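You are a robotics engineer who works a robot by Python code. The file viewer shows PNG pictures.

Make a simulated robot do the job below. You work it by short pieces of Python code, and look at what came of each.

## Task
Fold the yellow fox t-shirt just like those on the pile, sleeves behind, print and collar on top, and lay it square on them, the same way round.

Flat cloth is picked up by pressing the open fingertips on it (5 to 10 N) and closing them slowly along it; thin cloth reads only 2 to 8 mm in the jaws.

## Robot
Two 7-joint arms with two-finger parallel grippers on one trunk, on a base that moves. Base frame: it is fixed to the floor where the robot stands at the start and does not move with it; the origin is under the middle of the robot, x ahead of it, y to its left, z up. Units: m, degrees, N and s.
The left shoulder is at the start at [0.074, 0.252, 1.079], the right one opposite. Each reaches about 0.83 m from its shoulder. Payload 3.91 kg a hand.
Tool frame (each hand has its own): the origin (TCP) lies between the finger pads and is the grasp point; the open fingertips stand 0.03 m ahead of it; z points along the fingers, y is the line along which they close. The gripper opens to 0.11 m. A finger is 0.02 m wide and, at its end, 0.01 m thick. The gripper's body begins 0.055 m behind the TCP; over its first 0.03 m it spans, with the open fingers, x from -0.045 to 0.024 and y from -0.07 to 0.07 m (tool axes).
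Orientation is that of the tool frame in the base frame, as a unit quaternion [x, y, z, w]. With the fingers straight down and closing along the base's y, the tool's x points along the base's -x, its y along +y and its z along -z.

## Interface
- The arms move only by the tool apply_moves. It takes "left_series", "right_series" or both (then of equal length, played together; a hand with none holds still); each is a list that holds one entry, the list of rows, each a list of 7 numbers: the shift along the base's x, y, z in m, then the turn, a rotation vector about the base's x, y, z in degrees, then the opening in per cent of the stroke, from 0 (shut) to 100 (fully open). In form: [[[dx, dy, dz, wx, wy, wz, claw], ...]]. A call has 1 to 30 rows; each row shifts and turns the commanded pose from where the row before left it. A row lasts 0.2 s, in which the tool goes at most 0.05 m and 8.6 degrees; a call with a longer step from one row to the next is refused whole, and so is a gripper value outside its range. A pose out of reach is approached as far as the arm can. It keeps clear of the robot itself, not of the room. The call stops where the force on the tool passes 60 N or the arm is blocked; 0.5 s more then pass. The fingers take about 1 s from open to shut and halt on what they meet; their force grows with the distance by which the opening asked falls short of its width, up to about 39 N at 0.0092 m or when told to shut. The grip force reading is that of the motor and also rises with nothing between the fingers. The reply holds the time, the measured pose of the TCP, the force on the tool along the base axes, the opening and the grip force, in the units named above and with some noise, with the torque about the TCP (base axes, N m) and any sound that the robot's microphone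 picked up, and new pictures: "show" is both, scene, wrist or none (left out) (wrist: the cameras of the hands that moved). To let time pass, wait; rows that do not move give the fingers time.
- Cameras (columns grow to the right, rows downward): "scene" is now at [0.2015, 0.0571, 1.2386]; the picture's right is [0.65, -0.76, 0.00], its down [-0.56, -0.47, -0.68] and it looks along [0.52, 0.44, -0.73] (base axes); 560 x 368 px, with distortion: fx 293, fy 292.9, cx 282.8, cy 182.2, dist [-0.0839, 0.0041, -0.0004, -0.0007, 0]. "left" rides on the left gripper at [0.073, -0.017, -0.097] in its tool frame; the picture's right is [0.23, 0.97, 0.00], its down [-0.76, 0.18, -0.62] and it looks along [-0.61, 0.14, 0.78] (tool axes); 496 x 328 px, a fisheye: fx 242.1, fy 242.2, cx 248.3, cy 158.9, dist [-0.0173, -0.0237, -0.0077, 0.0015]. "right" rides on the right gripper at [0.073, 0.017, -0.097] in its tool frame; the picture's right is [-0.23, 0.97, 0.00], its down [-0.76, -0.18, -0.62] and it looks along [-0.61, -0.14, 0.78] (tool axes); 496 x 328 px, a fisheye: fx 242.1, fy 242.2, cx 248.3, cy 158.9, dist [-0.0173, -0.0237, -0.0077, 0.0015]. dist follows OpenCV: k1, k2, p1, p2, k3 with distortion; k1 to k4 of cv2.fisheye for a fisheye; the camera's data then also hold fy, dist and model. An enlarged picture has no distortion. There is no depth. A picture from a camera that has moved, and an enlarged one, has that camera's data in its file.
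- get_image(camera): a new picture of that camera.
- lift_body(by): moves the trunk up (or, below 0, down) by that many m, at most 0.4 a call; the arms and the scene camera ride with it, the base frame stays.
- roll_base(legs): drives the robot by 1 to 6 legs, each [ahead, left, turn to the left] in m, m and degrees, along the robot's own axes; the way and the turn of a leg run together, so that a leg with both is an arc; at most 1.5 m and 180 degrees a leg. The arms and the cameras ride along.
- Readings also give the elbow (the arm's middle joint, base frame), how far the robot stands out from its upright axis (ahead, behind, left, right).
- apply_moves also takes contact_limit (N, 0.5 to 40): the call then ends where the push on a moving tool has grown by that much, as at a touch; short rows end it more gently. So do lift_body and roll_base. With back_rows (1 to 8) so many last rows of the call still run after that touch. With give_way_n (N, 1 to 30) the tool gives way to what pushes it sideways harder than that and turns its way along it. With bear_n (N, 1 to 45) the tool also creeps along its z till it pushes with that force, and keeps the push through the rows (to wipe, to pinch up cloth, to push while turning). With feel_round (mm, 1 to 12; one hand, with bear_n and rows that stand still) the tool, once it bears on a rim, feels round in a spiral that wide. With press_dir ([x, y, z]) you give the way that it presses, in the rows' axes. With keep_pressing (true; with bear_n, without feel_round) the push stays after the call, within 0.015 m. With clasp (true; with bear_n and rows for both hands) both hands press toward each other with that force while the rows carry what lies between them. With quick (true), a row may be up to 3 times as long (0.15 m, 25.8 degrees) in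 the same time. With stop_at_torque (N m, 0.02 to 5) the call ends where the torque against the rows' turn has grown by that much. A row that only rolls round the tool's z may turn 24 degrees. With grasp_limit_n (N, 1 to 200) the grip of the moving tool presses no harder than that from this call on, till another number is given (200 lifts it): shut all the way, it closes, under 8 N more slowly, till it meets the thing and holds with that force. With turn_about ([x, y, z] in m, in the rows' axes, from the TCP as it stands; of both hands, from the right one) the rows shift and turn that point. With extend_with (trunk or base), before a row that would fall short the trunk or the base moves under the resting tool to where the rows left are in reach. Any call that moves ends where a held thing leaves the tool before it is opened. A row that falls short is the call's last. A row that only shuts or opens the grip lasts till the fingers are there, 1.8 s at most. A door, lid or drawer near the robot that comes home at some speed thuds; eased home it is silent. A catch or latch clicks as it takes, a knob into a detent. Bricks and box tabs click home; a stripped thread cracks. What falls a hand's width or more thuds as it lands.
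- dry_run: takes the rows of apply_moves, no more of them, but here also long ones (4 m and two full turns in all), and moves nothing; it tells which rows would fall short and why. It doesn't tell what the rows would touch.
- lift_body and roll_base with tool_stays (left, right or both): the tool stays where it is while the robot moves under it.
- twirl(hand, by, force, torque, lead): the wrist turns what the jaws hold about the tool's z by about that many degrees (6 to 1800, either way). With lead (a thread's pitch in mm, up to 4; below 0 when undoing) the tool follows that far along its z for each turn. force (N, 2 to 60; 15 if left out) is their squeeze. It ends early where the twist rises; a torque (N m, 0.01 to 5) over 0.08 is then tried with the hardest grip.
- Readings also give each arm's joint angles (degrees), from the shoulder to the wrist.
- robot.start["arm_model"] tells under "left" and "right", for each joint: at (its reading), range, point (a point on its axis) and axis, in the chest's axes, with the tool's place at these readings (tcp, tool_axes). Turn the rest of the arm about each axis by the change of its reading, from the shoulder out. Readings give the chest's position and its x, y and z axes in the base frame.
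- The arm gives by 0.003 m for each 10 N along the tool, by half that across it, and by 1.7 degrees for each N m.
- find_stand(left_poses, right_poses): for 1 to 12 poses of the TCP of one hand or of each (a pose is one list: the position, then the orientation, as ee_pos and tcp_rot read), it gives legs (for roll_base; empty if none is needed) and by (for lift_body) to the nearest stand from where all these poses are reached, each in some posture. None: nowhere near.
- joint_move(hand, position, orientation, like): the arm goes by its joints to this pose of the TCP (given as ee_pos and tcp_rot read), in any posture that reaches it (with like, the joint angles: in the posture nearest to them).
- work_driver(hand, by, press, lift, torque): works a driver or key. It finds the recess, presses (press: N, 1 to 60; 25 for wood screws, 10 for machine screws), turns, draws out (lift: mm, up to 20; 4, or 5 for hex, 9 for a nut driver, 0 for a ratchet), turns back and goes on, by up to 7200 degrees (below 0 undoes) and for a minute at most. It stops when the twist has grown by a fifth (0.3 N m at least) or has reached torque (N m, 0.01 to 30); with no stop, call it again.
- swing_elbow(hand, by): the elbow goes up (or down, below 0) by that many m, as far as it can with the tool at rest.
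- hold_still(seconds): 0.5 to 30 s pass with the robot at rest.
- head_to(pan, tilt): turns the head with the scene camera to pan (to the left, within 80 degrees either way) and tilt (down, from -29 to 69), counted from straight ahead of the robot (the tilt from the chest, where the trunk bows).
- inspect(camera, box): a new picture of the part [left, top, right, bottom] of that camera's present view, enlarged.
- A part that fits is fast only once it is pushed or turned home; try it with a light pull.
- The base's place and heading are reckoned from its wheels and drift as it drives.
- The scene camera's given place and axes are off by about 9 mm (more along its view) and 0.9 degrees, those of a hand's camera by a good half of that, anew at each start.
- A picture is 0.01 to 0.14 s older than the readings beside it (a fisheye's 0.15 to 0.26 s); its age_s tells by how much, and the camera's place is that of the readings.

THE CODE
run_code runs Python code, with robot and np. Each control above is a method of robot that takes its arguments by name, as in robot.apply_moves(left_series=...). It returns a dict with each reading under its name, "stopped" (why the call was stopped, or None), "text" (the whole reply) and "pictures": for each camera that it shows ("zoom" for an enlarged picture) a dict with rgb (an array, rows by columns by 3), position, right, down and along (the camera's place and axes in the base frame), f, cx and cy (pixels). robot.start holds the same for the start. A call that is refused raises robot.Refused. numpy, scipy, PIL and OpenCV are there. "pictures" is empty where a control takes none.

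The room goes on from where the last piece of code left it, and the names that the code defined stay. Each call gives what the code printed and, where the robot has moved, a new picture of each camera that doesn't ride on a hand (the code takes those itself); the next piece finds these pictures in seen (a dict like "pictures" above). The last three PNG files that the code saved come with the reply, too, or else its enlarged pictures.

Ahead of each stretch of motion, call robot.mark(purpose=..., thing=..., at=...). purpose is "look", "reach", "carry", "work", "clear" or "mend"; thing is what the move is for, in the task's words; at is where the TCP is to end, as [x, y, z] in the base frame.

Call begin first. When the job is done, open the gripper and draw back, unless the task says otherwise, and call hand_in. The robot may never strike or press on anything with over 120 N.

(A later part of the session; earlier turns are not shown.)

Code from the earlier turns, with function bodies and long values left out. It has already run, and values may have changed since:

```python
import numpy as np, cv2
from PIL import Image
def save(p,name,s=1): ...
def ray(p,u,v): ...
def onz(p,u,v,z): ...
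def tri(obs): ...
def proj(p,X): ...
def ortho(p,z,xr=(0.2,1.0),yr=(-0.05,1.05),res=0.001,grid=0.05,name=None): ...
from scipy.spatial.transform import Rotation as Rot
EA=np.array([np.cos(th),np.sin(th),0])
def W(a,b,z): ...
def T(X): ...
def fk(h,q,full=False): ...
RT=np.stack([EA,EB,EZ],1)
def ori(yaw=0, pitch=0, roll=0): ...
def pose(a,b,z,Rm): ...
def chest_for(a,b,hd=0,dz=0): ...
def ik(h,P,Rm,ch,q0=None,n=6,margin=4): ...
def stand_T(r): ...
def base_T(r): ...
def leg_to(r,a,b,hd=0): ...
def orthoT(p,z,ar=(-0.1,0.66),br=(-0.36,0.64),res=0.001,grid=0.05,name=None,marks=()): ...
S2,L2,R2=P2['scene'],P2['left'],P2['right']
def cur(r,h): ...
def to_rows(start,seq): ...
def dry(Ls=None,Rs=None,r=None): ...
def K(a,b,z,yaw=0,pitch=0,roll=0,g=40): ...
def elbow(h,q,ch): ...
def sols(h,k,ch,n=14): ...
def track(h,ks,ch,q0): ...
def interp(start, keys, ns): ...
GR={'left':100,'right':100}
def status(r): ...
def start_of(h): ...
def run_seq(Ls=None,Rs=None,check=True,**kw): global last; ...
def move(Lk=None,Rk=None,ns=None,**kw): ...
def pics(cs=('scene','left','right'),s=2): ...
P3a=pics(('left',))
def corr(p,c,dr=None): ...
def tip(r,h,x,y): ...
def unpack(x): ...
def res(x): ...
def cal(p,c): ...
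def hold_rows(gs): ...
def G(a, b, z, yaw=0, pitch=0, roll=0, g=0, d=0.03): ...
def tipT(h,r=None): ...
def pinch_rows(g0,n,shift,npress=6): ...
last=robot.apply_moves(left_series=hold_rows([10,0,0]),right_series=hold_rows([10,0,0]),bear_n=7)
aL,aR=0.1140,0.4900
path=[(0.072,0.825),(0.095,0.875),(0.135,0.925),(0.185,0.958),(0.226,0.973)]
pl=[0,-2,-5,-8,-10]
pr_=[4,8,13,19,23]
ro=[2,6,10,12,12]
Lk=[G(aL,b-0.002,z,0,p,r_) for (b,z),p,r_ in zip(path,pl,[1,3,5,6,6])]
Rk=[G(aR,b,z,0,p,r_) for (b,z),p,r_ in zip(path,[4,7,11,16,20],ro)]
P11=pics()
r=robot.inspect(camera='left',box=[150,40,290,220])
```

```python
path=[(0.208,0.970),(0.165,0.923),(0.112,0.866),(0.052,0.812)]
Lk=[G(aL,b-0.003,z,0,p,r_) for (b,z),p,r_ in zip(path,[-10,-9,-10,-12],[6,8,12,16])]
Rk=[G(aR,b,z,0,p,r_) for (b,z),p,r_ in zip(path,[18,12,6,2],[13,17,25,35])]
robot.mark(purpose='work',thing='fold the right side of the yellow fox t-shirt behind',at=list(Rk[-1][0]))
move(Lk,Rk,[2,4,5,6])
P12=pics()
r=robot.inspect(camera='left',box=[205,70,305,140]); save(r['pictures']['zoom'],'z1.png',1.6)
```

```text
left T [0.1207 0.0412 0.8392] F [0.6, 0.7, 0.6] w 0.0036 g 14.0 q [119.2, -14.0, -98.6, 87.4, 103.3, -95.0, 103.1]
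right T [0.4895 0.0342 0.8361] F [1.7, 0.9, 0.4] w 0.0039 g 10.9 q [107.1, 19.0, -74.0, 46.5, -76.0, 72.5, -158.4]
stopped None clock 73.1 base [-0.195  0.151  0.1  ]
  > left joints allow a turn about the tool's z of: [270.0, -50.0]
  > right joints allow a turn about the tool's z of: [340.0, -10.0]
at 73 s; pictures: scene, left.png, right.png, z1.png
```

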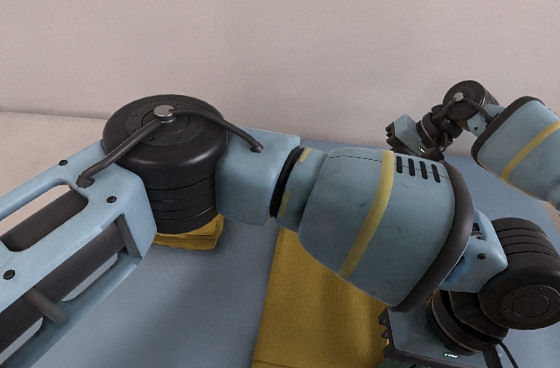

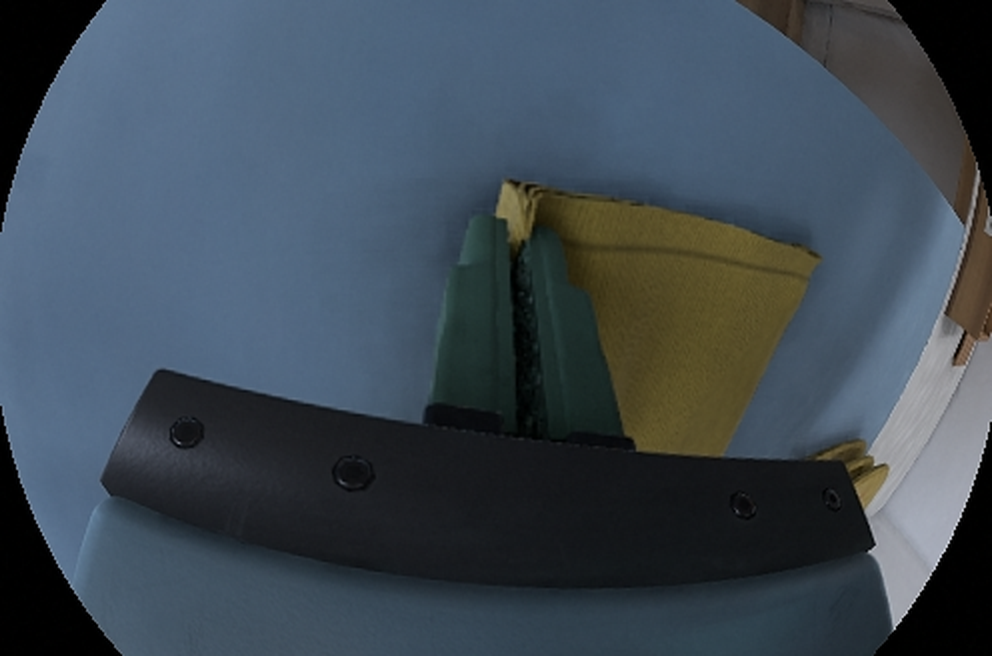

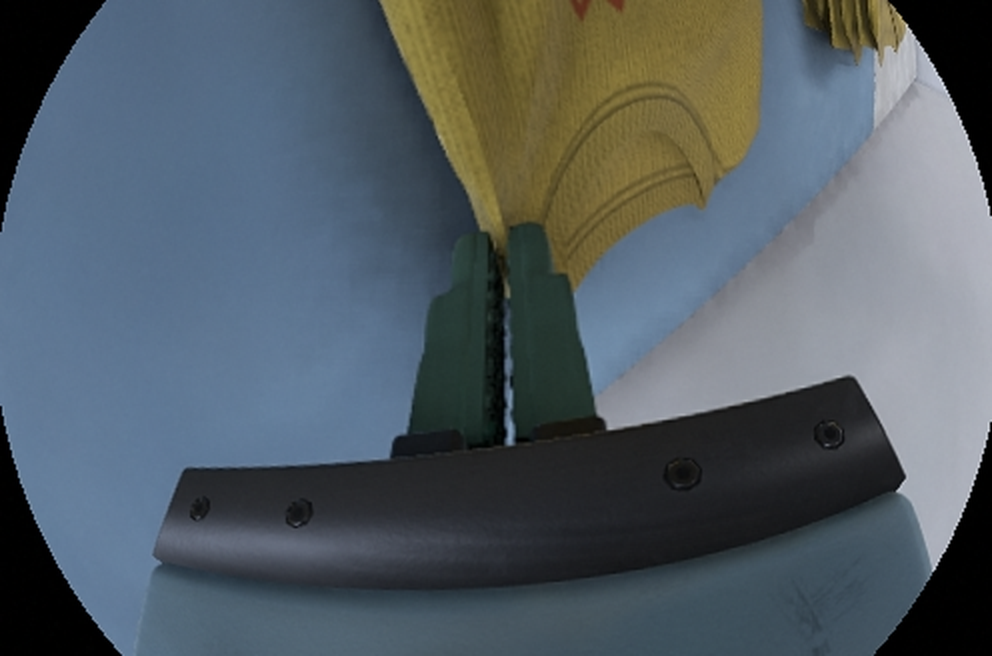

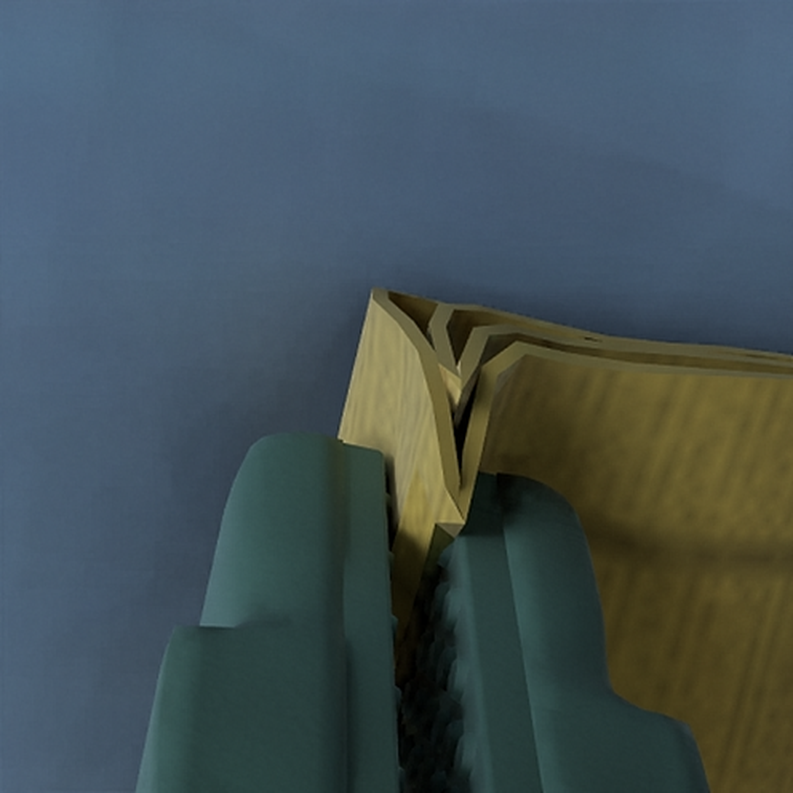

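```python
print(last['stands out'])
def G2(a,b,z,yaw=0,pitch=0,lean=0,g=0,d=0.03):
    # lean (about a) applied before pitch (about b)
    A=RT@Rot.from_euler('y',-pitch,degrees=True).as_matrix()@Rot.from_euler('x',lean,degrees=True).as_matrix()@Rot.from_euler('z',yaw,degrees=True).as_matrix()@np.diag([-1.,1,-1])
    return (W(a,b,z)-d*A[:,2],A,g)
bc=0.127
for yr in [-90,-270]:
  for V in [3,6,9,12,15]:
    Lk=[G2(0.13,0.04,0.88),G2(0.2,0.30,0.93,-45),G2(0.313,bc+0.054,0.86,-90,0,-V,g=62),G2(0.313,bc+0.054,0.803,-90,0,-V,g=62)]
    Rk=[G2(0.47,0.0,0.88,yr/4),G2(0.4,-0.08,0.93,yr*0.6),G2(0.313,bc-0.054,0.86,yr,0,V,g=62),G2(0.313,bc-0.054,0.803,yr,0,V,g=62)]
    print(yr,V,dry(Lk,Rk)[:200])
```

```text
[0.73, 0.31, 0.32, 0.41]
-90 3 every row is in reach
-90 6 every row is in reach
-90 9 every row is in reach
-90 12 every row is in reach
-90 15 every row is in reach
-270 3 every row is in reach
-270 6 every row is in reach
-270 9 every row is in reach
-270 12 every row is in reach
-270 15 every row is in reach
at 73 s; pictures: scene
```

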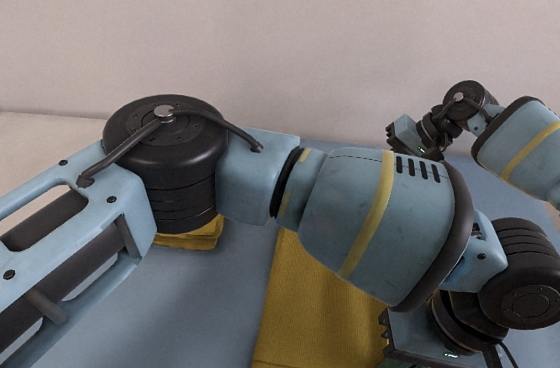

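```python
def virt(ks,st):
    a0,b0,h0=base_T(last); Rz=Rot.from_euler('z',h0-st[2],degrees=True).as_matrix()
    return [(W(a0,b0,0)+Rz@(P-W(st[0],st[1],0)),Rz@A,g) for P,A,g in ks]
bp=0.41; hv=0.054; V=7
def pair(a,b,z,pitch,g=0,V=V): return G2(a,b+hv,z,-90,pitch,-V,g),G2(a,b-hv,z,-270,pitch,V,g)
preL=[G2(0.13,0.04,0.88),G2(0.2,0.30,0.93,-45)]; preR=[G2(0.47,0.0,0.88,-70),G2(0.4,-0.08,0.93,-170)]
for st in [(-0.195,0.151,0.1),(-0.195,0.151,12),(-0.195,0.151,22),(-0.2,0.22,10),(-0.2,0.26,5)]:
    ks=[pair(0.313,bc,0.803,0),pair(0.40,bc+0.02,1.06,25)]
    ks2=[pair(0.45,0.3,1.08,35),pair(0.50,bp,1.05,38),pair(0.39,bp,0.96,45),pair(0.28,bp,0.875,48)]
    print(st,'pinch:',dry(preL+virt([k[0] for k in ks],st),preR+virt([k[1] for k in ks],st))[:170])
    print(st,'pile:',dry(preL+[ks[1][0]]+virt([k[0] for k in ks2],st),preR+[ks[1][1]]+virt([k[1] for k in ks2],st))[:260])
```

```text
(-0.195, 0.151, 0.1) pinch: every row is in reach
(-0.195, 0.151, 0.1) pile: right hand would fall short: row 5, 6, 7 (row 5: the arm would meet the robot's body; short by 0.098 m and 2.0 degrees; no clear posture reaches the last pose from here; it does with the base 0.071 m ahead and 0.071 to the left and the trunk moved by 0.15; it 
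(-0.195, 0.151, 12) pinch: every row is in reach
(-0.195, 0.151, 12) pile: right hand would fall short: row 7 (row 7: joint 5, 7 at its end (1 is at the shoulder); short by 0.056 m and 2.0 degrees; the last pose is in reach with the trunk moved by 0.15 m; with extend_with the robot looks for a place from which the rows are in reach)
(-0.195, 0.151, 22) pinch: left hand would fall short: row 4 (row 4: the arm would meet the robot's body; short by 0.029 m and 3.0 degrees; the last pose is in reach with the trunk moved by 0.05 m;
(-0.195, 0.151, 22) pile: right hand would fall short: row 7 (row 7: joint 5, 6, 7 at its end (1 is at the shoulder); short by 0.073 m and 2.0 degrees; the last pose is in reach with the trunk moved by 0.15 m; with extend_with the robot looks for a place from which the rows are in reac
(-0.2, 0.22, 10) pinch: every row is in reach
(-0.2, 0.22, 10) pile: right hand would fall short: row 7 (row 7: joint 5, 7 at its end (1 is at the shoulder); short by 0.037 m and 1.0 degrees; the last pose is in reach with the trunk moved by 0.15 m; with extend_with the robot looks for a place from which the rows are in reach)
(-0.2, 0.26, 5) pinch: every row is in reach
(-0.2, 0.26, 5) pile: right hand would fall short: row 7 (row 7: joint 5, 7 at its end (1 is at the shoulder); short by 0.02 m and 1.0 degrees; the last pose is in reach with the trunk moved by 0.15 m; with extend_with the robot looks for a place from which the rows are in reach)
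at 73 s; pictures: scene
```

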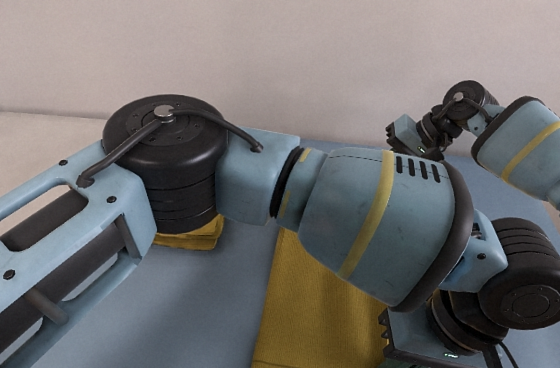

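```python
for st in [(-0.195,0.151,15),(-0.2,0.22,12)]:
    chv=chest_for(*st)
    ks=[pair(0.313,bc,0.803,0),pair(0.40,bc+0.02,1.06,25),pair(0.45,0.3,1.08,35),pair(0.50,bp,1.05,38),pair(0.39,bp,0.96,45),pair(0.28,bp,0.875,48)]
    print(st)
    print('R same');track('right',[k[1] for k in ks],chv,[120,25,-95,95,-90,85,150])
    print('R flip');track('right',[k[1] for k in ks],chv,[120,25,-95,95,90,-85,-30])
    print('L');track('left',[k[0] for k in ks],chv,[120,25,-95,95,90,-85,0])
```

```text
(-0.195, 0.151, 15)
R same
   [0.313 0.069 0.833] 0.0 [ 103.   51.  -78.  116. -100.   86.  168.]
   [0.387 0.089 1.087] 0.0 [ 127.   42.  -65.  107. -101.  104.  164.]
   [0.433 0.242 1.104] 0.0 [ 133.   18.  -75.   85. -114.   96.  165.]
   [0.482 0.352 1.073] 0.0 [ 134.   -2.  -85.   53. -115.   82.  158.]
   [0.369 0.352 0.981] 0.0 [ 105.   -1.  -65.   89. -156.  105.  168.]
   [0.258 0.352 0.895] 44.6 [  92.   -2.  -70.  103. -160.  111.  168.]
R flip
   [0.313 0.069 0.833] 0.0 [117.  52. -95. 116.  85. -77. -11.]
   [0.387 0.089 1.087] 0.0 [139.  45. -81. 107.  86. -94. -15.]
   [0.433 0.242 1.104] 0.0 [140.  20. -86.  85.  74. -89. -12.]
   [0.482 0.352 1.073] 0.0 [136.  -2. -89.  53.  69. -80. -21.]
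   [0.369 0.352 0.981] 0.0 [134.   3. -99.  89.  58. -84.  12.]
   [0.258 0.352 0.895] 0.0 [ 128.   -4. -105.  104.   49.  -95.   34.]
L
   [0.313 0.185 0.833] 0.0 [116.  -1. -93.  75.  89. -79. -29.]
   [0.387 0.205 1.087] 0.0 [137.  -1. -79.  70.  84. -85. -34.]
   [0.433 0.358 1.104] 0.0 [135.  18. -79.  75.  80. -78. -48.]
   [0.482 0.468 1.073] 0.0 [130.  23. -78.  64.  80. -70. -66.]
   [0.369 0.468 0.981] 0.0 [117.  45. -79. 107.  61. -63. -42.]
   [0.258 0.468 0.895] 0.0 [103.  60. -82. 131.  40. -59. -27.]
(-0.2, 0.22, 12)
R same
   [0.313 0.069 0.833] 0.0 [117.  58. -95. 115. -93.  76. 159.]
   [0.387 0.089 1.087] 0.0 [138.  51. -79. 107. -94.  94. 157.]
   [0.433 0.242 1.104] 0.0 [ 139.   26.  -83.   91. -106.   89.  163.]
   [0.482 0.352 1.073] 0.0 [ 136.    6.  -87.   65. -112.   80.  159.]
   [0.369 0.352 0.981] 0.0 [ 105.    7.  -65.   99. -152.  105.  168.]
   [0.258 0.352 0.895] 37.7 [  90.    6.  -69.  115. -160.  111.  168.]
R flip
   [0.313 0.069 0.833] 0.0 [117.  58. -95. 115.  87. -76. -21.]
   [0.387 0.089 1.087] 0.0 [136.  51. -77. 107.  86. -95. -23.]
   [0.433 0.242 1.104] 0.0 [138.  26. -82.  91.  73. -90. -17.]
   [0.482 0.352 1.073] 0.0 [135.   6. -86.  65.  66. -81. -21.]
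   [0.369 0.352 0.981] 0.0 [128.  12. -92.  99.  51. -89.   8.]
   [0.258 0.352 0.895] 0.0 [ 120.    6. -100.  115.   40. -101.   28.]
L
   [0.313 0.185 0.833] 0.0 [116.  -9. -93.  68.  89. -79. -26.]
   [0.387 0.205 1.087] 0.0 [137.  -8. -79.  63.  82. -86. -32.]
   [0.433 0.358 1.104] 0.0 [135.  13. -78.  75.  77. -80. -41.]
   [0.482 0.468 1.073] 0.0 [130.  22. -78.  69.  76. -72. -56.]
   [0.369 0.468 0.981] 0.0 [118.  41. -80. 110.  56. -68. -31.]
   [0.258 0.468 0.895] 0.0 [104.  53. -84. 135.  34. -70. -16.]
at 73 s; pictures: none, as the robot has not moved
```

```python
robot.mark(purpose='clear',thing='yellow fox t-shirt, right crease',at=list(W(0.33,-0.13,0.95)))
Lk=[G(aL,0.048,0.814,0,-12,16,g=13),G(aL,0.046,0.817,0,-12,15,g=18),G(aL,0.036,0.845,0,-10,11,g=22),G(0.125,0.05,0.885,0,-6,3,g=30),G(0.16,0.18,0.92,-30,0,0,g=50),G2(0.24,0.27,0.92,-75,0,-5,g=62)]
Rk=[G(aR,0.050,0.816,0,2,35,g=13),G(aR,0.047,0.819,0,2,35,g=18),G(aR,0.027,0.842,0,2,33,g=22),G(0.48,0.0,0.88,0,2,25,g=30),G(0.40,-0.08,0.91,0,0,12,g=50),G(0.30,-0.14,0.92,0,0,0,g=62)]
move(Lk,Rk,[2,2,3,3,5,6])
P13=pics()
orthoT(cal(P13['scene'],'scene'),0.81,ar=(0.05,0.62),br=(-0.1,0.62),res=0.0007,grid=0.02,name='o1.png');
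```

```text
left T [0.2395 0.2731 0.9504] F [0.3, -0.5, 0.3] w 0.0677 g 0.0 q [121.9, 37.7, -79.9, 117.2, 96.5, -94.3, 4.9]
right T [ 0.2996 -0.1403  0.9504] F [0.3, 0.0, -0.1] w 0.0689 g 0.0 q [124.2, 55.9, -83.3, 107.0, -85.5, 98.3, -128.5]
stopped None clock 77.9 base [-0.195  0.151  0.1  ]
  > left joints allow a turn about the tool's z of: [170.0, -170.0]
  > right joints allow a turn about the tool's z of: [300.0, -40.0]
at 78 s; pictures: scene, left.png, right.png, o1.png
```

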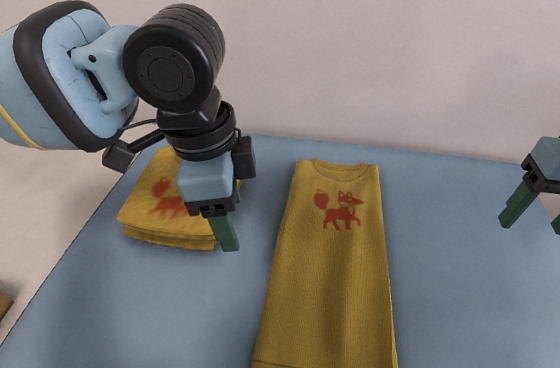

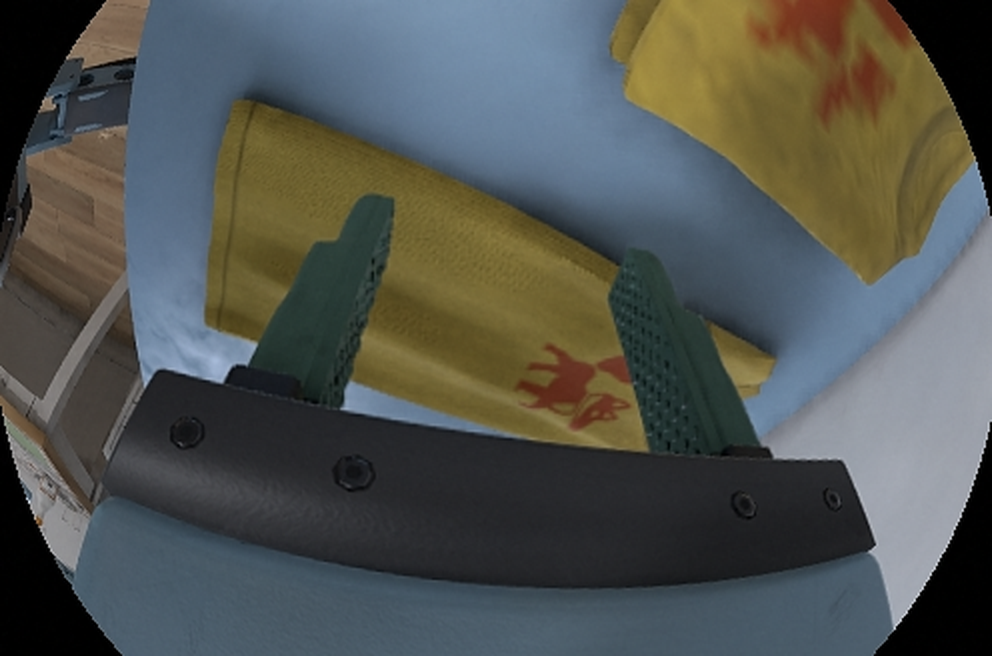

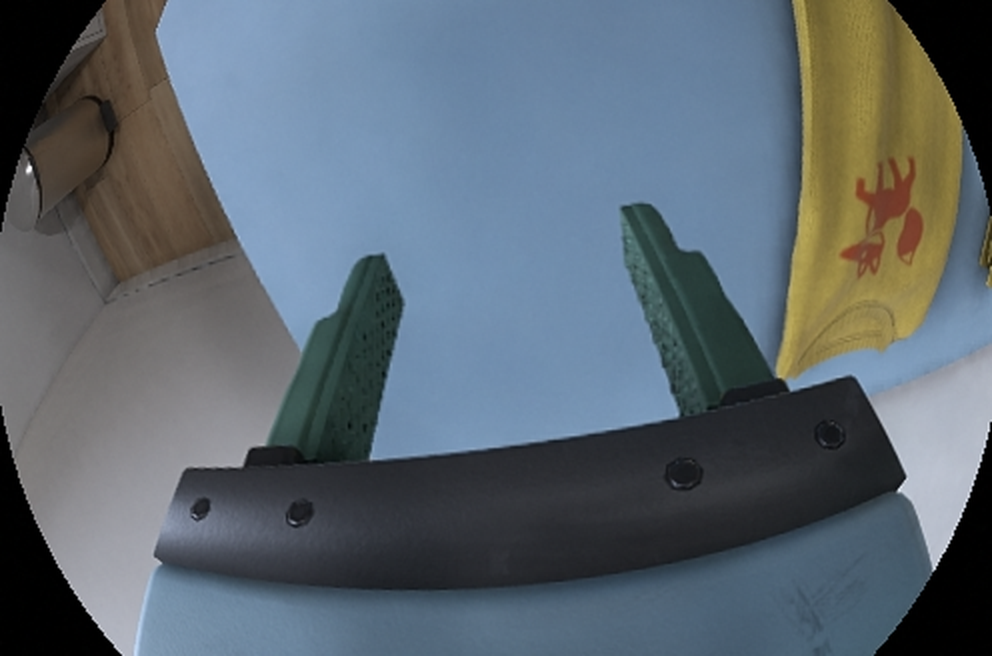

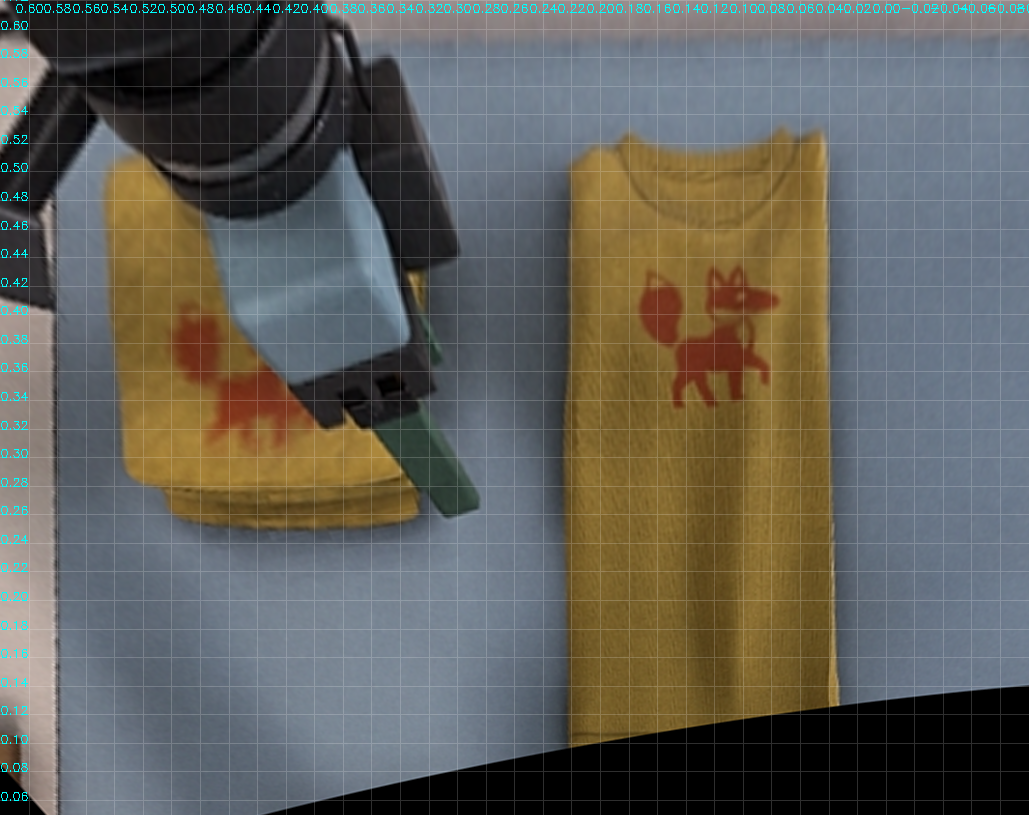

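```python
r=robot.inspect(camera='scene',box=[260,140,420,290]); save(r['pictures']['zoom'],'z1.png',1.6)
r=robot.inspect(camera='left',box=[85,30,205,185]); save(r['pictures']['zoom'],'z2.png',1.8)
cS2,cL2,cR2=cal(S2,'scene'),cal(L2,'left'),cal(R2,'right')
h2=lambda u,v:((u-.5)/2,(v-.5)/2)
for n,o in dict(
 pileNR=[(cS2,*h2(312,447)),(cL2,*h2(281,156)),(cR2,*h2(778,116))],
 pileNL=[(cS2,*h2(133,418)),(cL2,*h2(515,180)),(cR2,*h2(921,120))],
 pileColL=[(cS2,*h2(277,279)),(cL2,*h2(433,380)),(cR2,*h2(871,311))],
 pileFL=[(cS2,*h2(240,283)),(cL2,*h2(471,376)),(cR2,*h2(901,289))],
 pileFR=[(cS2,*h2(388,296)),(cL2,*h2(291,343))],
 pileColR=[(cS2,*h2(365,287)),(cL2,*h2(329,364))]).items():
    x,e=tri(o); print(n,T(x),e)
orthoT(cal(P3a['left'],'left'),0.857,ar=(0.2,0.52),br=(0.28,0.56),res=0.0004,grid=0.02,name='o3.png')
ch=chest_for(*base_T(last)); qR=np.array(last['right_joint angles'])
kR=G2(0.313,0.0,0.90,90,0,7)
e,qlikeR=ik('right',kR[0],kR[1],ch,q0=np.array([122,40,-90,105,88,-88,-20.]),n=1); print(e,qlikeR)
for s in np.linspace(0,1,9):
    qq=qR+(qlikeR-qR)*s; P,A,pts=fk('right',qq,True); print(T(ch[0]+ch[1]@(P+0.03*A[:,2])))
```

```text
pileNR [0.2591 0.3136 0.858 ] [0.0012, 0.0024, 0.0033]
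pileNL [0.2545 0.4874 0.8567] [0.0038, 0.0049, 0.0012]
pileColL [0.4673 0.4626 0.8537] [0.001, 0.0008, 0.0009]
pileFL [0.4434 0.4956 0.861 ] [0.0032, 0.0009, 0.0033]
pileFR [0.4461 0.3219 0.8632] [0.0024, 0.0024]
pileColR [0.469  0.3588 0.8553] [0.0001, 0.0001]
3.403578272928766e-05 [123.1178  39.877  -85.7198 104.5157  95.7761 -88.6225 -24.9865]
[ 0.3041 -0.1399  0.9199]
[ 0.2906 -0.0099  0.9515]
[0.2952 0.0824 1.0334]
[0.339  0.1196 1.1183]
[0.4114 0.1109 1.1551]
[0.4741 0.0804 1.1205]
[0.4842 0.0499 1.0331]
[0.4236 0.0258 0.9427]
[0.313 0.    0.9  ]
at 78 s; pictures: z1.png, z2.png, o3.png
```

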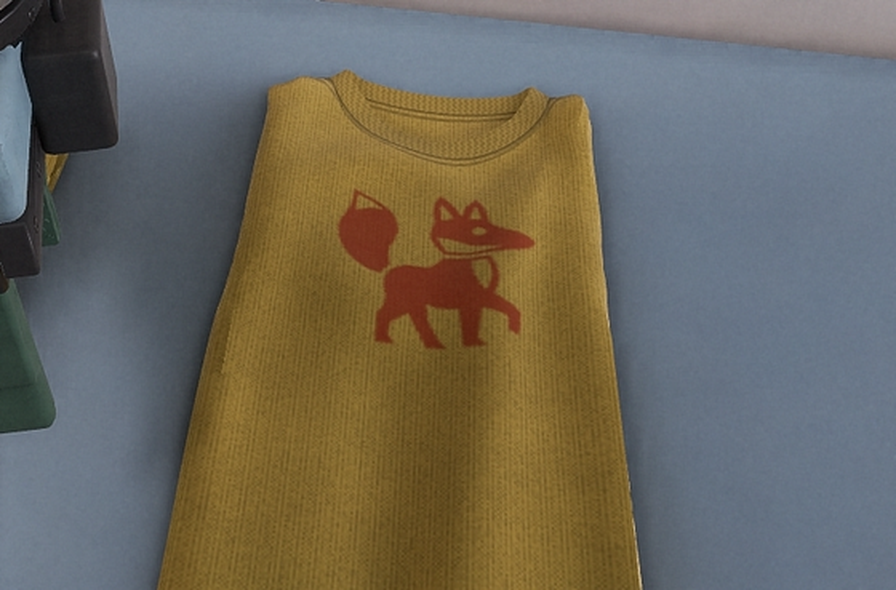

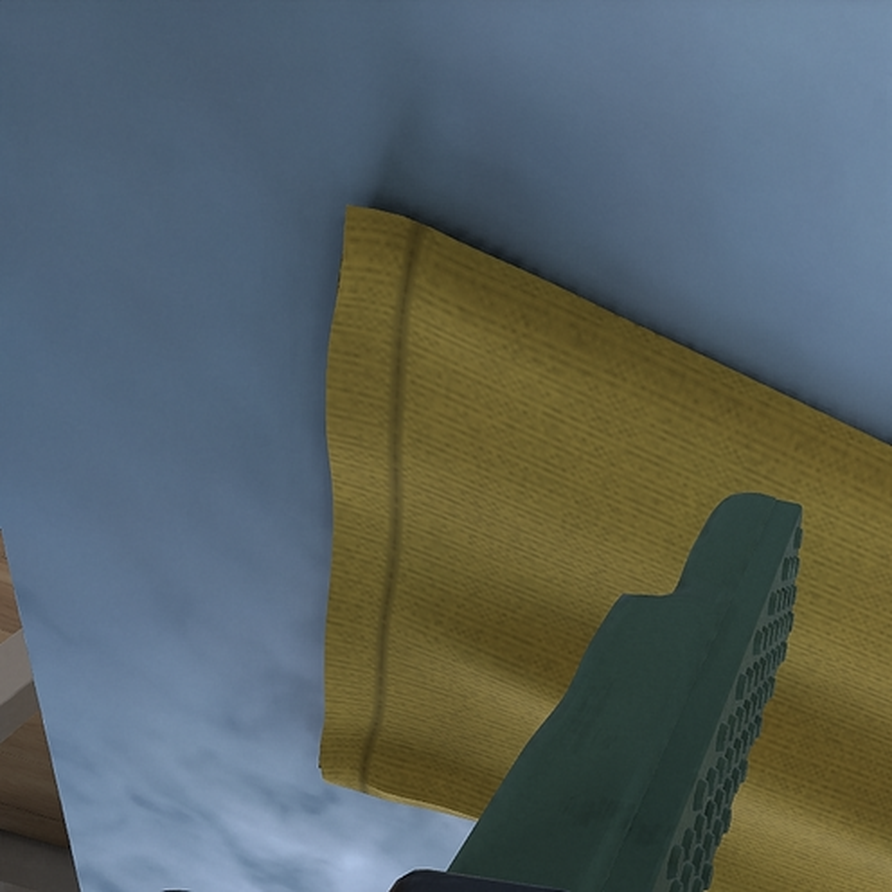

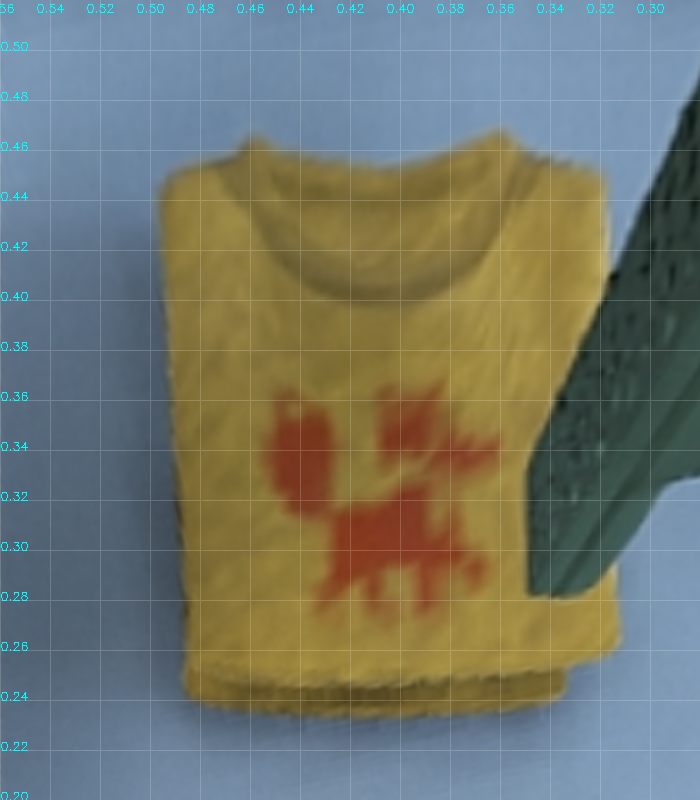

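```python
robot.mark(purpose='reach',thing='yellow fox t-shirt, middle fold line',at=list(W(0.313,0.075,0.86)))
try:
    last=robot.joint_move(hand='right',position=list(kR[0]),orientation=list(Rot.from_matrix(kR[1]).as_quat()),like=list(qlikeR)); status(last)
except robot.Refused as e: print('refused',e)
```

```text
left T [0.2396 0.273  0.9502] F [0.3, -0.4, 0.1] w 0.0677 g 0.0 q [121.9, 37.6, -79.9, 117.2, 96.4, -94.2, 5.0]
right T [ 0.3136 -0.0034  0.9303] F [0.4, 0.3, -0.1] w 0.0689 g 0.0 q [121.1, 39.2, -83.2, 103.2, 94.8, -90.1, -25.9]
stopped None clock 83.6 base [-0.195  0.151  0.1  ]
at 84 s; pictures: scene
```

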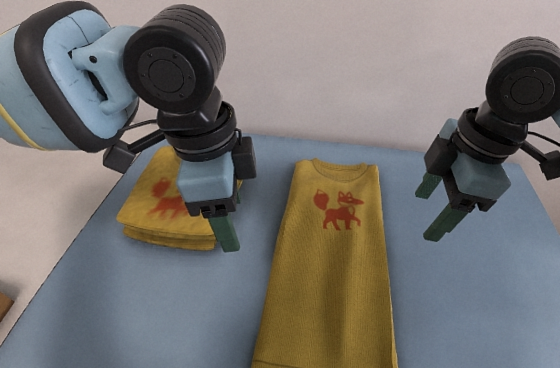

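```python
P14=pics(('scene',),3)
im=np.array(Image.open('scene.png')).copy(); cs=cal(P14['scene'],'scene')
for h in ['left','right']:
    p,A,_=cur(last,h)
    for z in [-0.055,-0.085,-0.115,-0.145,-0.19]:
        for x,col in [(0,(255,255,255)),(-0.045,(0,255,0)),(-0.06,(255,255,0)),(-0.075,(255,0,0))]:
            u=proj(cs,p+A@np.array([x,0,z]))[0]*3+1; cv2.circle(im,(int(u[0]),int(u[1])),3,col,-1)
Image.fromarray(im[:800,300:]).save('scene.png')
bc=0.131; bp=0.406; hv=0.056; V=8
def pair(a,b,z,pitch,g=0,V=V): return G2(a,b+hv,z,-90,pitch,-V,g),G2(a,b-hv,z,90,pitch,V,g)
for st in [(-0.195,0.151,12),(-0.195,0.151,16),(-0.2,0.19,12),(-0.2,0.22,10),(-0.21,0.2,14)]:
    ks=[pair(0.313,bc,0.803,0),pair(0.40,bc+0.02,1.06,25),pair(0.45,0.3,1.08,35),pair(0.495,bp,1.04,38),pair(0.39,bp,0.96,45),pair(0.275,bp,0.875,50),pair(0.235,bp,0.90,50)]
    print(st,dry(virt([k[0] for k in ks],st),virt([k[1] for k in ks],st))[:260])
```

```text
(-0.195, 0.151, 12) every row is in reach
(-0.195, 0.151, 16) every row is in reach
(-0.2, 0.19, 12) every row is in reach
(-0.2, 0.22, 10) left hand would fall short: row 7 (row 7: joint 4 at its end (1 is at the shoulder); short by 0.014 m and 0.0 degrees; the last pose is in reach with the trunk moved by 0.05 m; with extend_with the robot looks for a place from which the rows are in reach)
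(-0.21, 0.2, 14) every row is in reach
at 84 s; pictures: scene, scene.png
```

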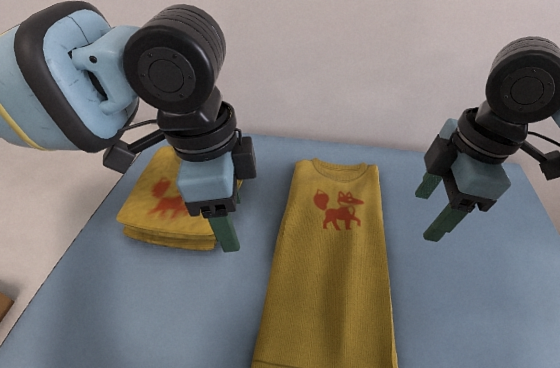

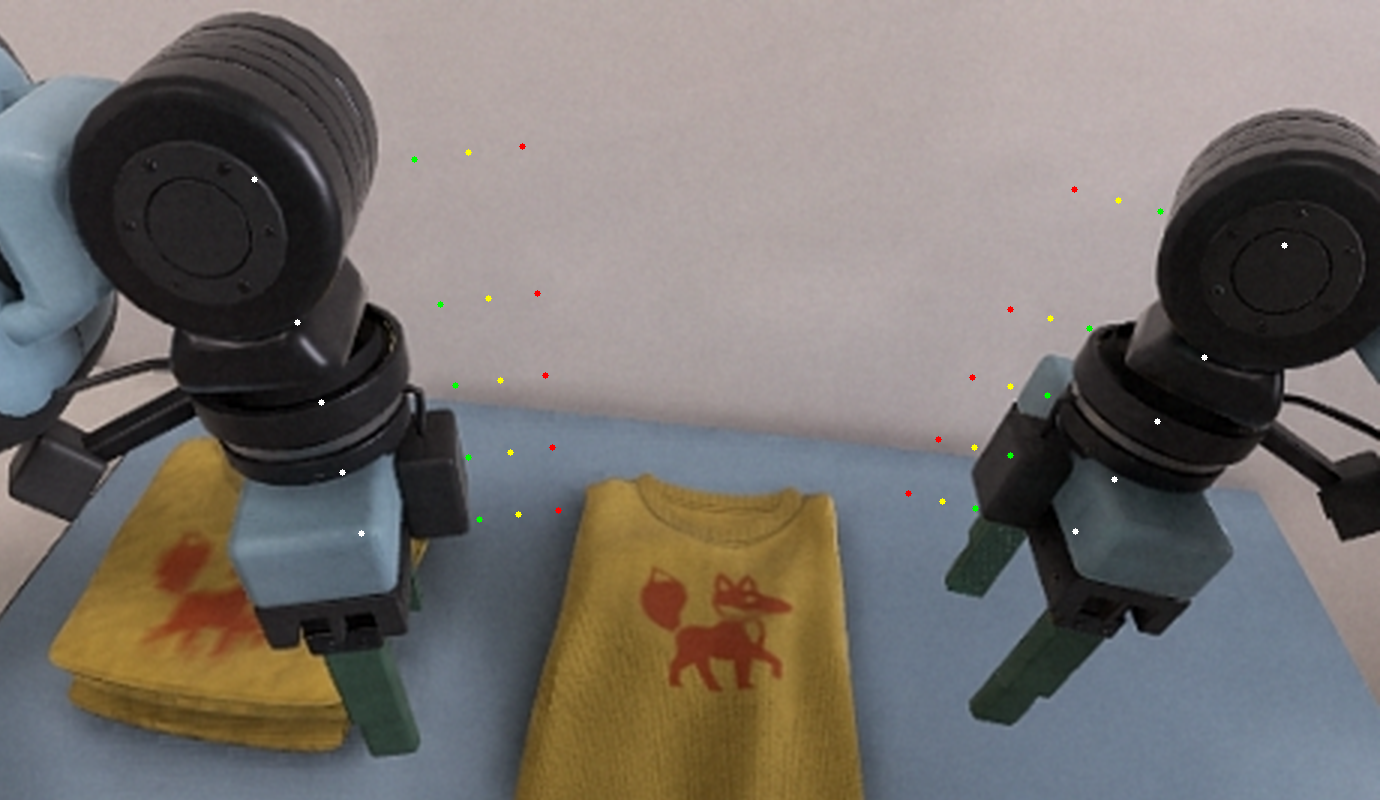

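```python
robot.mark(purpose='reach',thing='yellow fox t-shirt, middle fold line',at=list(W(0.313,0.187,0.86)))
lg=leg_to(last,-0.198,0.16,14); print(lg)
last=robot.roll_base(legs=[lg],tool_stays='both'); status(last)
V=6
def pair(a,b,z,pitch,g=0,V=6,hv=0.056): return G2(a,b+hv,z,-90,pitch,-V,g),G2(a,b-hv,z,90,pitch,V,g)
kl,kr=pair(0.313,bc,0.838,0,64)
move([kl],[kr],[5])
P15=pics()
orthoT(cal(P15['left'],'left'),0.81,ar=(0.05,0.58),br=(-0.02,0.3),res=0.0006,grid=0.02,name='o1.png');
orthoT(cal(P15['right'],'right'),0.81,ar=(0.05,0.58),br=(-0.02,0.3),res=0.0006,grid=0.02,name='o2.png');
```

```text
[-0.0016468637385441453, 0.009569080534728885, 13.899999999999999]
left T [0.2392 0.2746 0.9502] F [0.2, -0.2, 0.7] w 0.0677 g 0.1 q [122.9, 16.6, -81.5, 101.2, 95.1, -94.0, -3.9]
right T [ 0.3139 -0.0015  0.9301] F [0.4, 0.4, -0.1] w 0.0689 g 0.0 q [118.8, 63.0, -79.8, 117.3, 95.4, -91.0, -21.7]
stopped None clock 86.5 base [-0.199  0.162 14.   ]
left T [0.3125 0.19   0.8674] F [-0.1, -0.2, 0.1] w 0.0707 g 0.0 q [115.6, -1.7, -86.3, 74.4, 86.3, -87.1, -28.5]
right T [0.3126 0.072  0.8674] F [0.4, 0.4, 0.1] w 0.0689 g 0.1 q [112.7, 50.7, -83.5, 114.5, 86.2, -86.3, -12.6]
stopped None clock 87.9 base [-0.199  0.162 14.   ]
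  > left joints allow a turn about the tool's z of: [140.0, -200.0]
  > right joints allow a turn about the tool's z of: [180.0, -160.0]
at 88 s; pictures: scene, right.png, o1.png, o2.png
```

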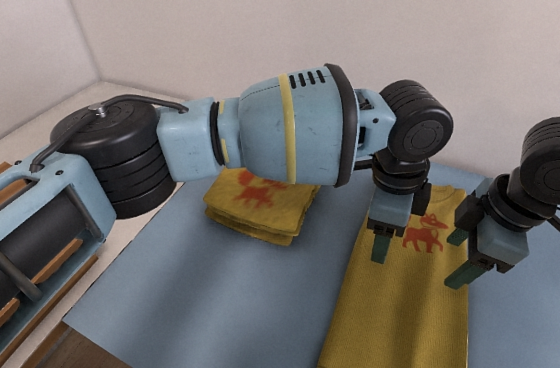

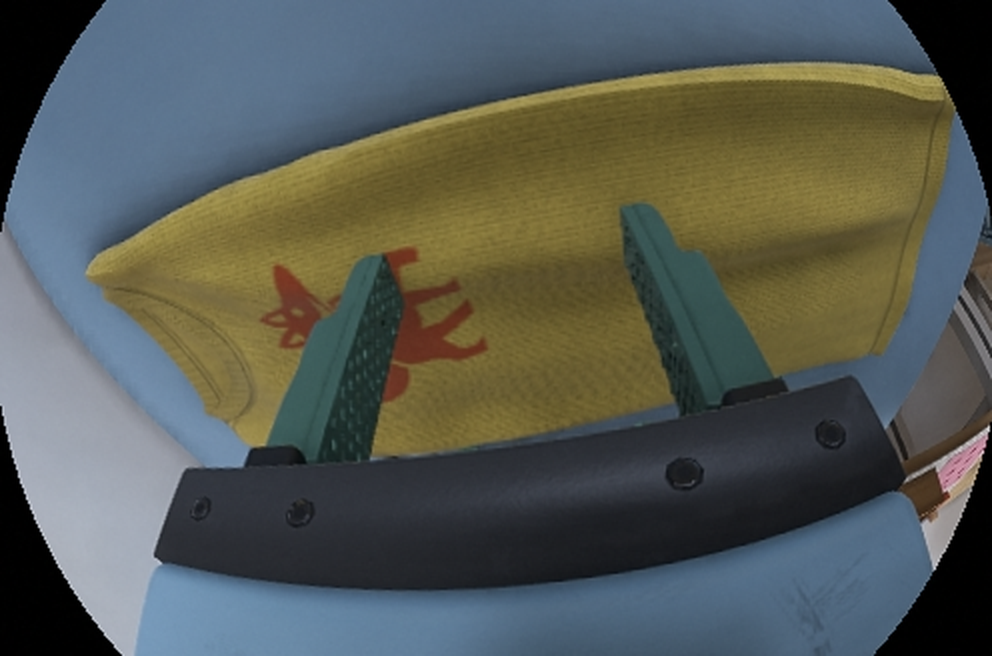

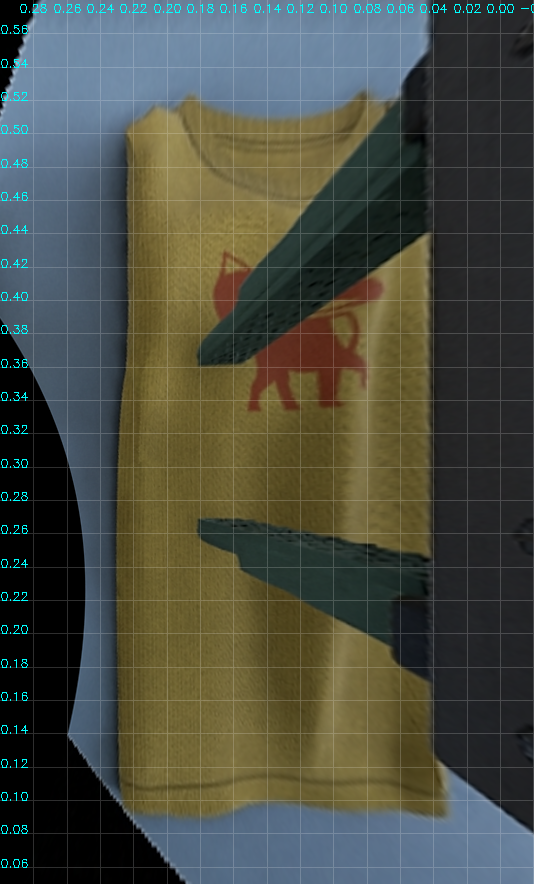

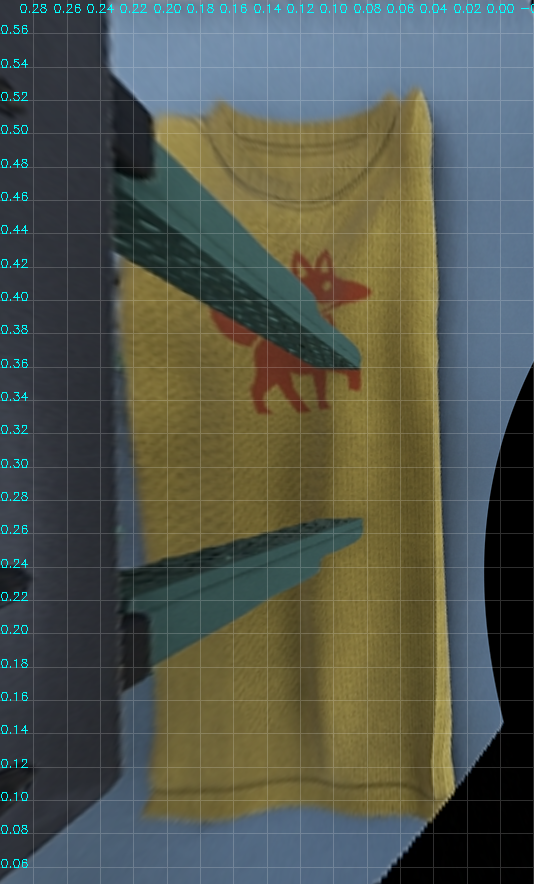

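```python
robot.mark(purpose='work',thing='pinch up the yellow fox t-shirt across its middle',at=list(W(0.312,0.19,0.834)))
kl,kr=pair(0.312,0.132,0.811,0,64,hv=0.057)
move([kl],[kr],[3])
rows=[[0,0,0,0,0,0,64.]]*7
for g in np.linspace(60,16,12): rows.append([*map(float,-0.0001*EA),0,0,0,float(g)])
rows+=[[0,0,0,0,0,0,0.]]*2
last=robot.apply_moves(left_series=[rows],right_series=[rows],bear_n=8); status(last); GR['left']=GR['right']=0
P16=pics()
```

```text
left T [0.3124 0.1927 0.8411] F [0.3, -0.2, 0.7] w 0.0707 g 0.1 q [113.9, -1.0, -88.6, 74.4, 85.8, -83.9, -29.1]
right T [0.312  0.072  0.8408] F [0.4, 0.4, 0.2] w 0.0689 g 0.0 q [111.3, 50.7, -86.3, 114.1, 83.8, -83.0, -12.8]
stopped None clock 88.9 base [-0.199  0.162 14.   ]
  > left joints allow a turn about the tool's z of: [140.0, -200.0]
  > right joints allow a turn about the tool's z of: [180.0, -160.0]
left T [0.3112 0.1911 0.8332] F [0.5, -0.6, 8.3] w 0.0081 g 26.7 q [113.0, -1.4, -88.9, 74.0, 84.7, -83.7, -29.0]
right T [0.3108 0.0742 0.8332] F [-0.6, 0.7, 7.9] w 0.0074 g 23.9 q [110.1, 50.4, -86.3, 113.9, 82.7, -82.4, -12.3]
stopped None clock 94.8 base [-0.199  0.162 14.   ]
  > left joints allow a turn about the tool's z of: [140.0, -200.0]
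  > right joints allow a turn about the tool's z of: [180.0, -160.0]
at 95 s; pictures: scene, scene.png, left.png, right.png
```

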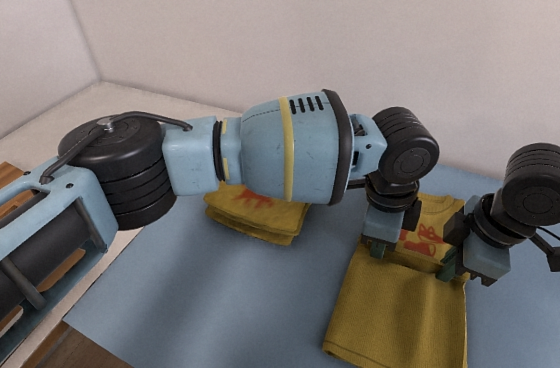

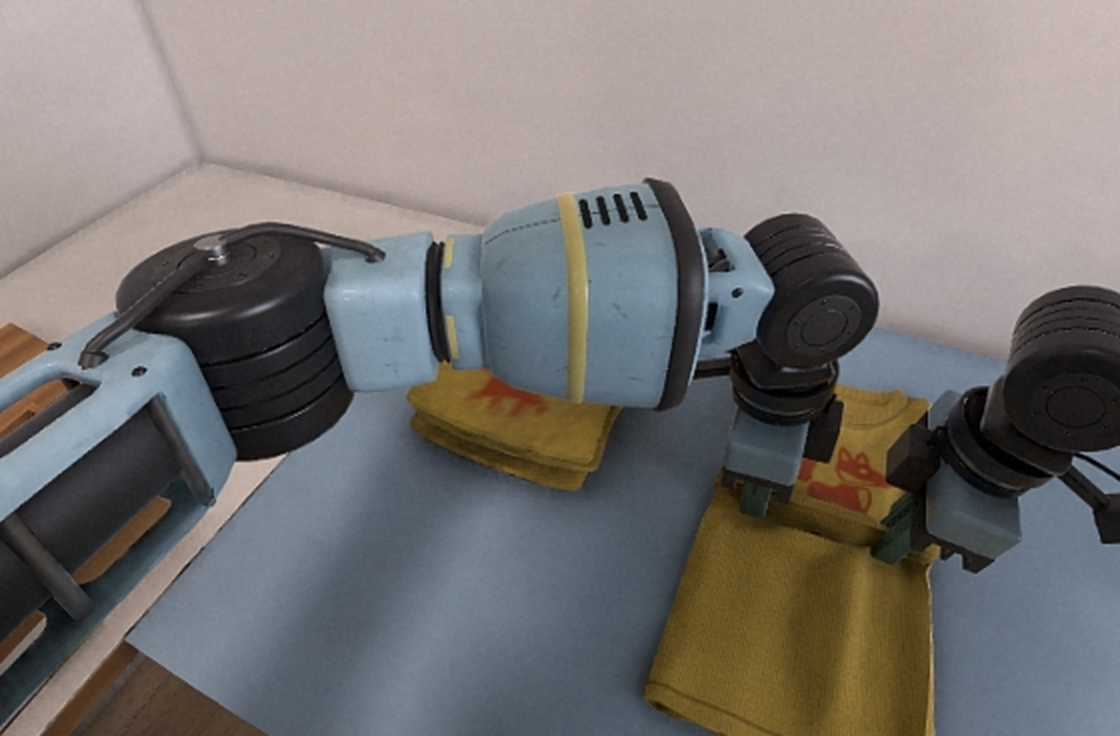

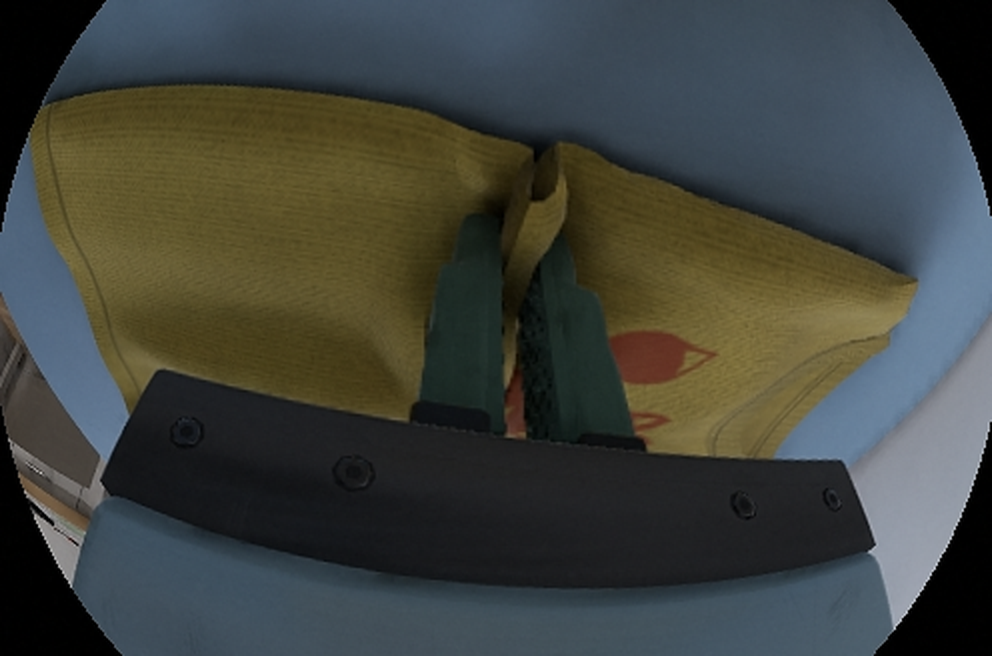

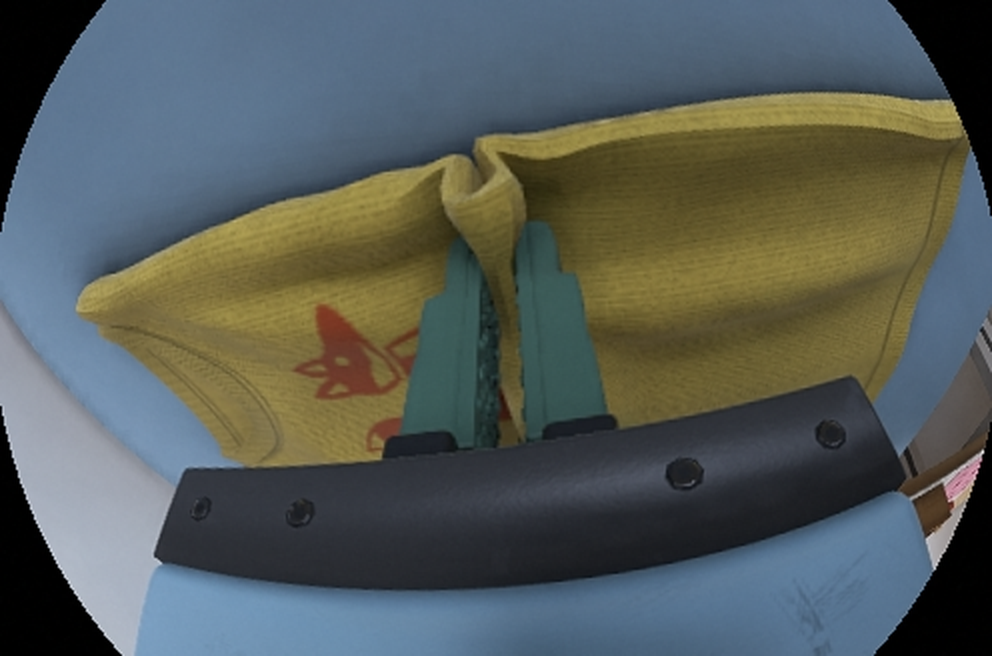

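```python
tl,tr=tipT('left'),tipT('right'); print(tl,tr); HV=(tl[1]-tr[1])/2; b0=(tl[1]+tr[1])/2
way=[(0.316,b0,0.83,0),(0.35,b0,0.91,8),(0.40,b0+0.005,1.0,18),(0.435,b0+0.05,1.062,26),(0.47,0.32,1.078,32),(0.485,0.405,1.075,34)]
ks=[pair(a,b,z,p,0,hv=HV) for a,b,z,p in way]
robot.mark(purpose='carry',thing='yellow fox t-shirt, folded in half, to the pile',at=list(ks[-1][0][0]))
move([k[0] for k in ks],[k[1] for k in ks],[3,4,5,5,6,7])
P17=pics()
```

```text
[0.3112 0.1879 0.8034] [0.311  0.0773 0.8034]
left T [0.4688 0.4633 1.0961] F [0.1, -0.4, 0.9] w 0.0074 g 24.4 q [131.6, 20.7, -75.5, 60.7, 80.6, -77.5, -65.4]
right T [0.4683 0.3457 1.0948] F [1.1, 1.1, -0.1] w 0.0072 g 23.0 q [136.0, -3.6, -81.6, 49.3, 68.2, -86.0, -25.9]
stopped None clock 101.4 base [-0.199  0.162 14.   ]
  > left joints allow a turn about the tool's z of: [100.0, -240.0]
  > right joints allow a turn about the tool's z of: [200.0, -140.0]
at 102 s; pictures: scene, scene.png, left.png, right.png
```

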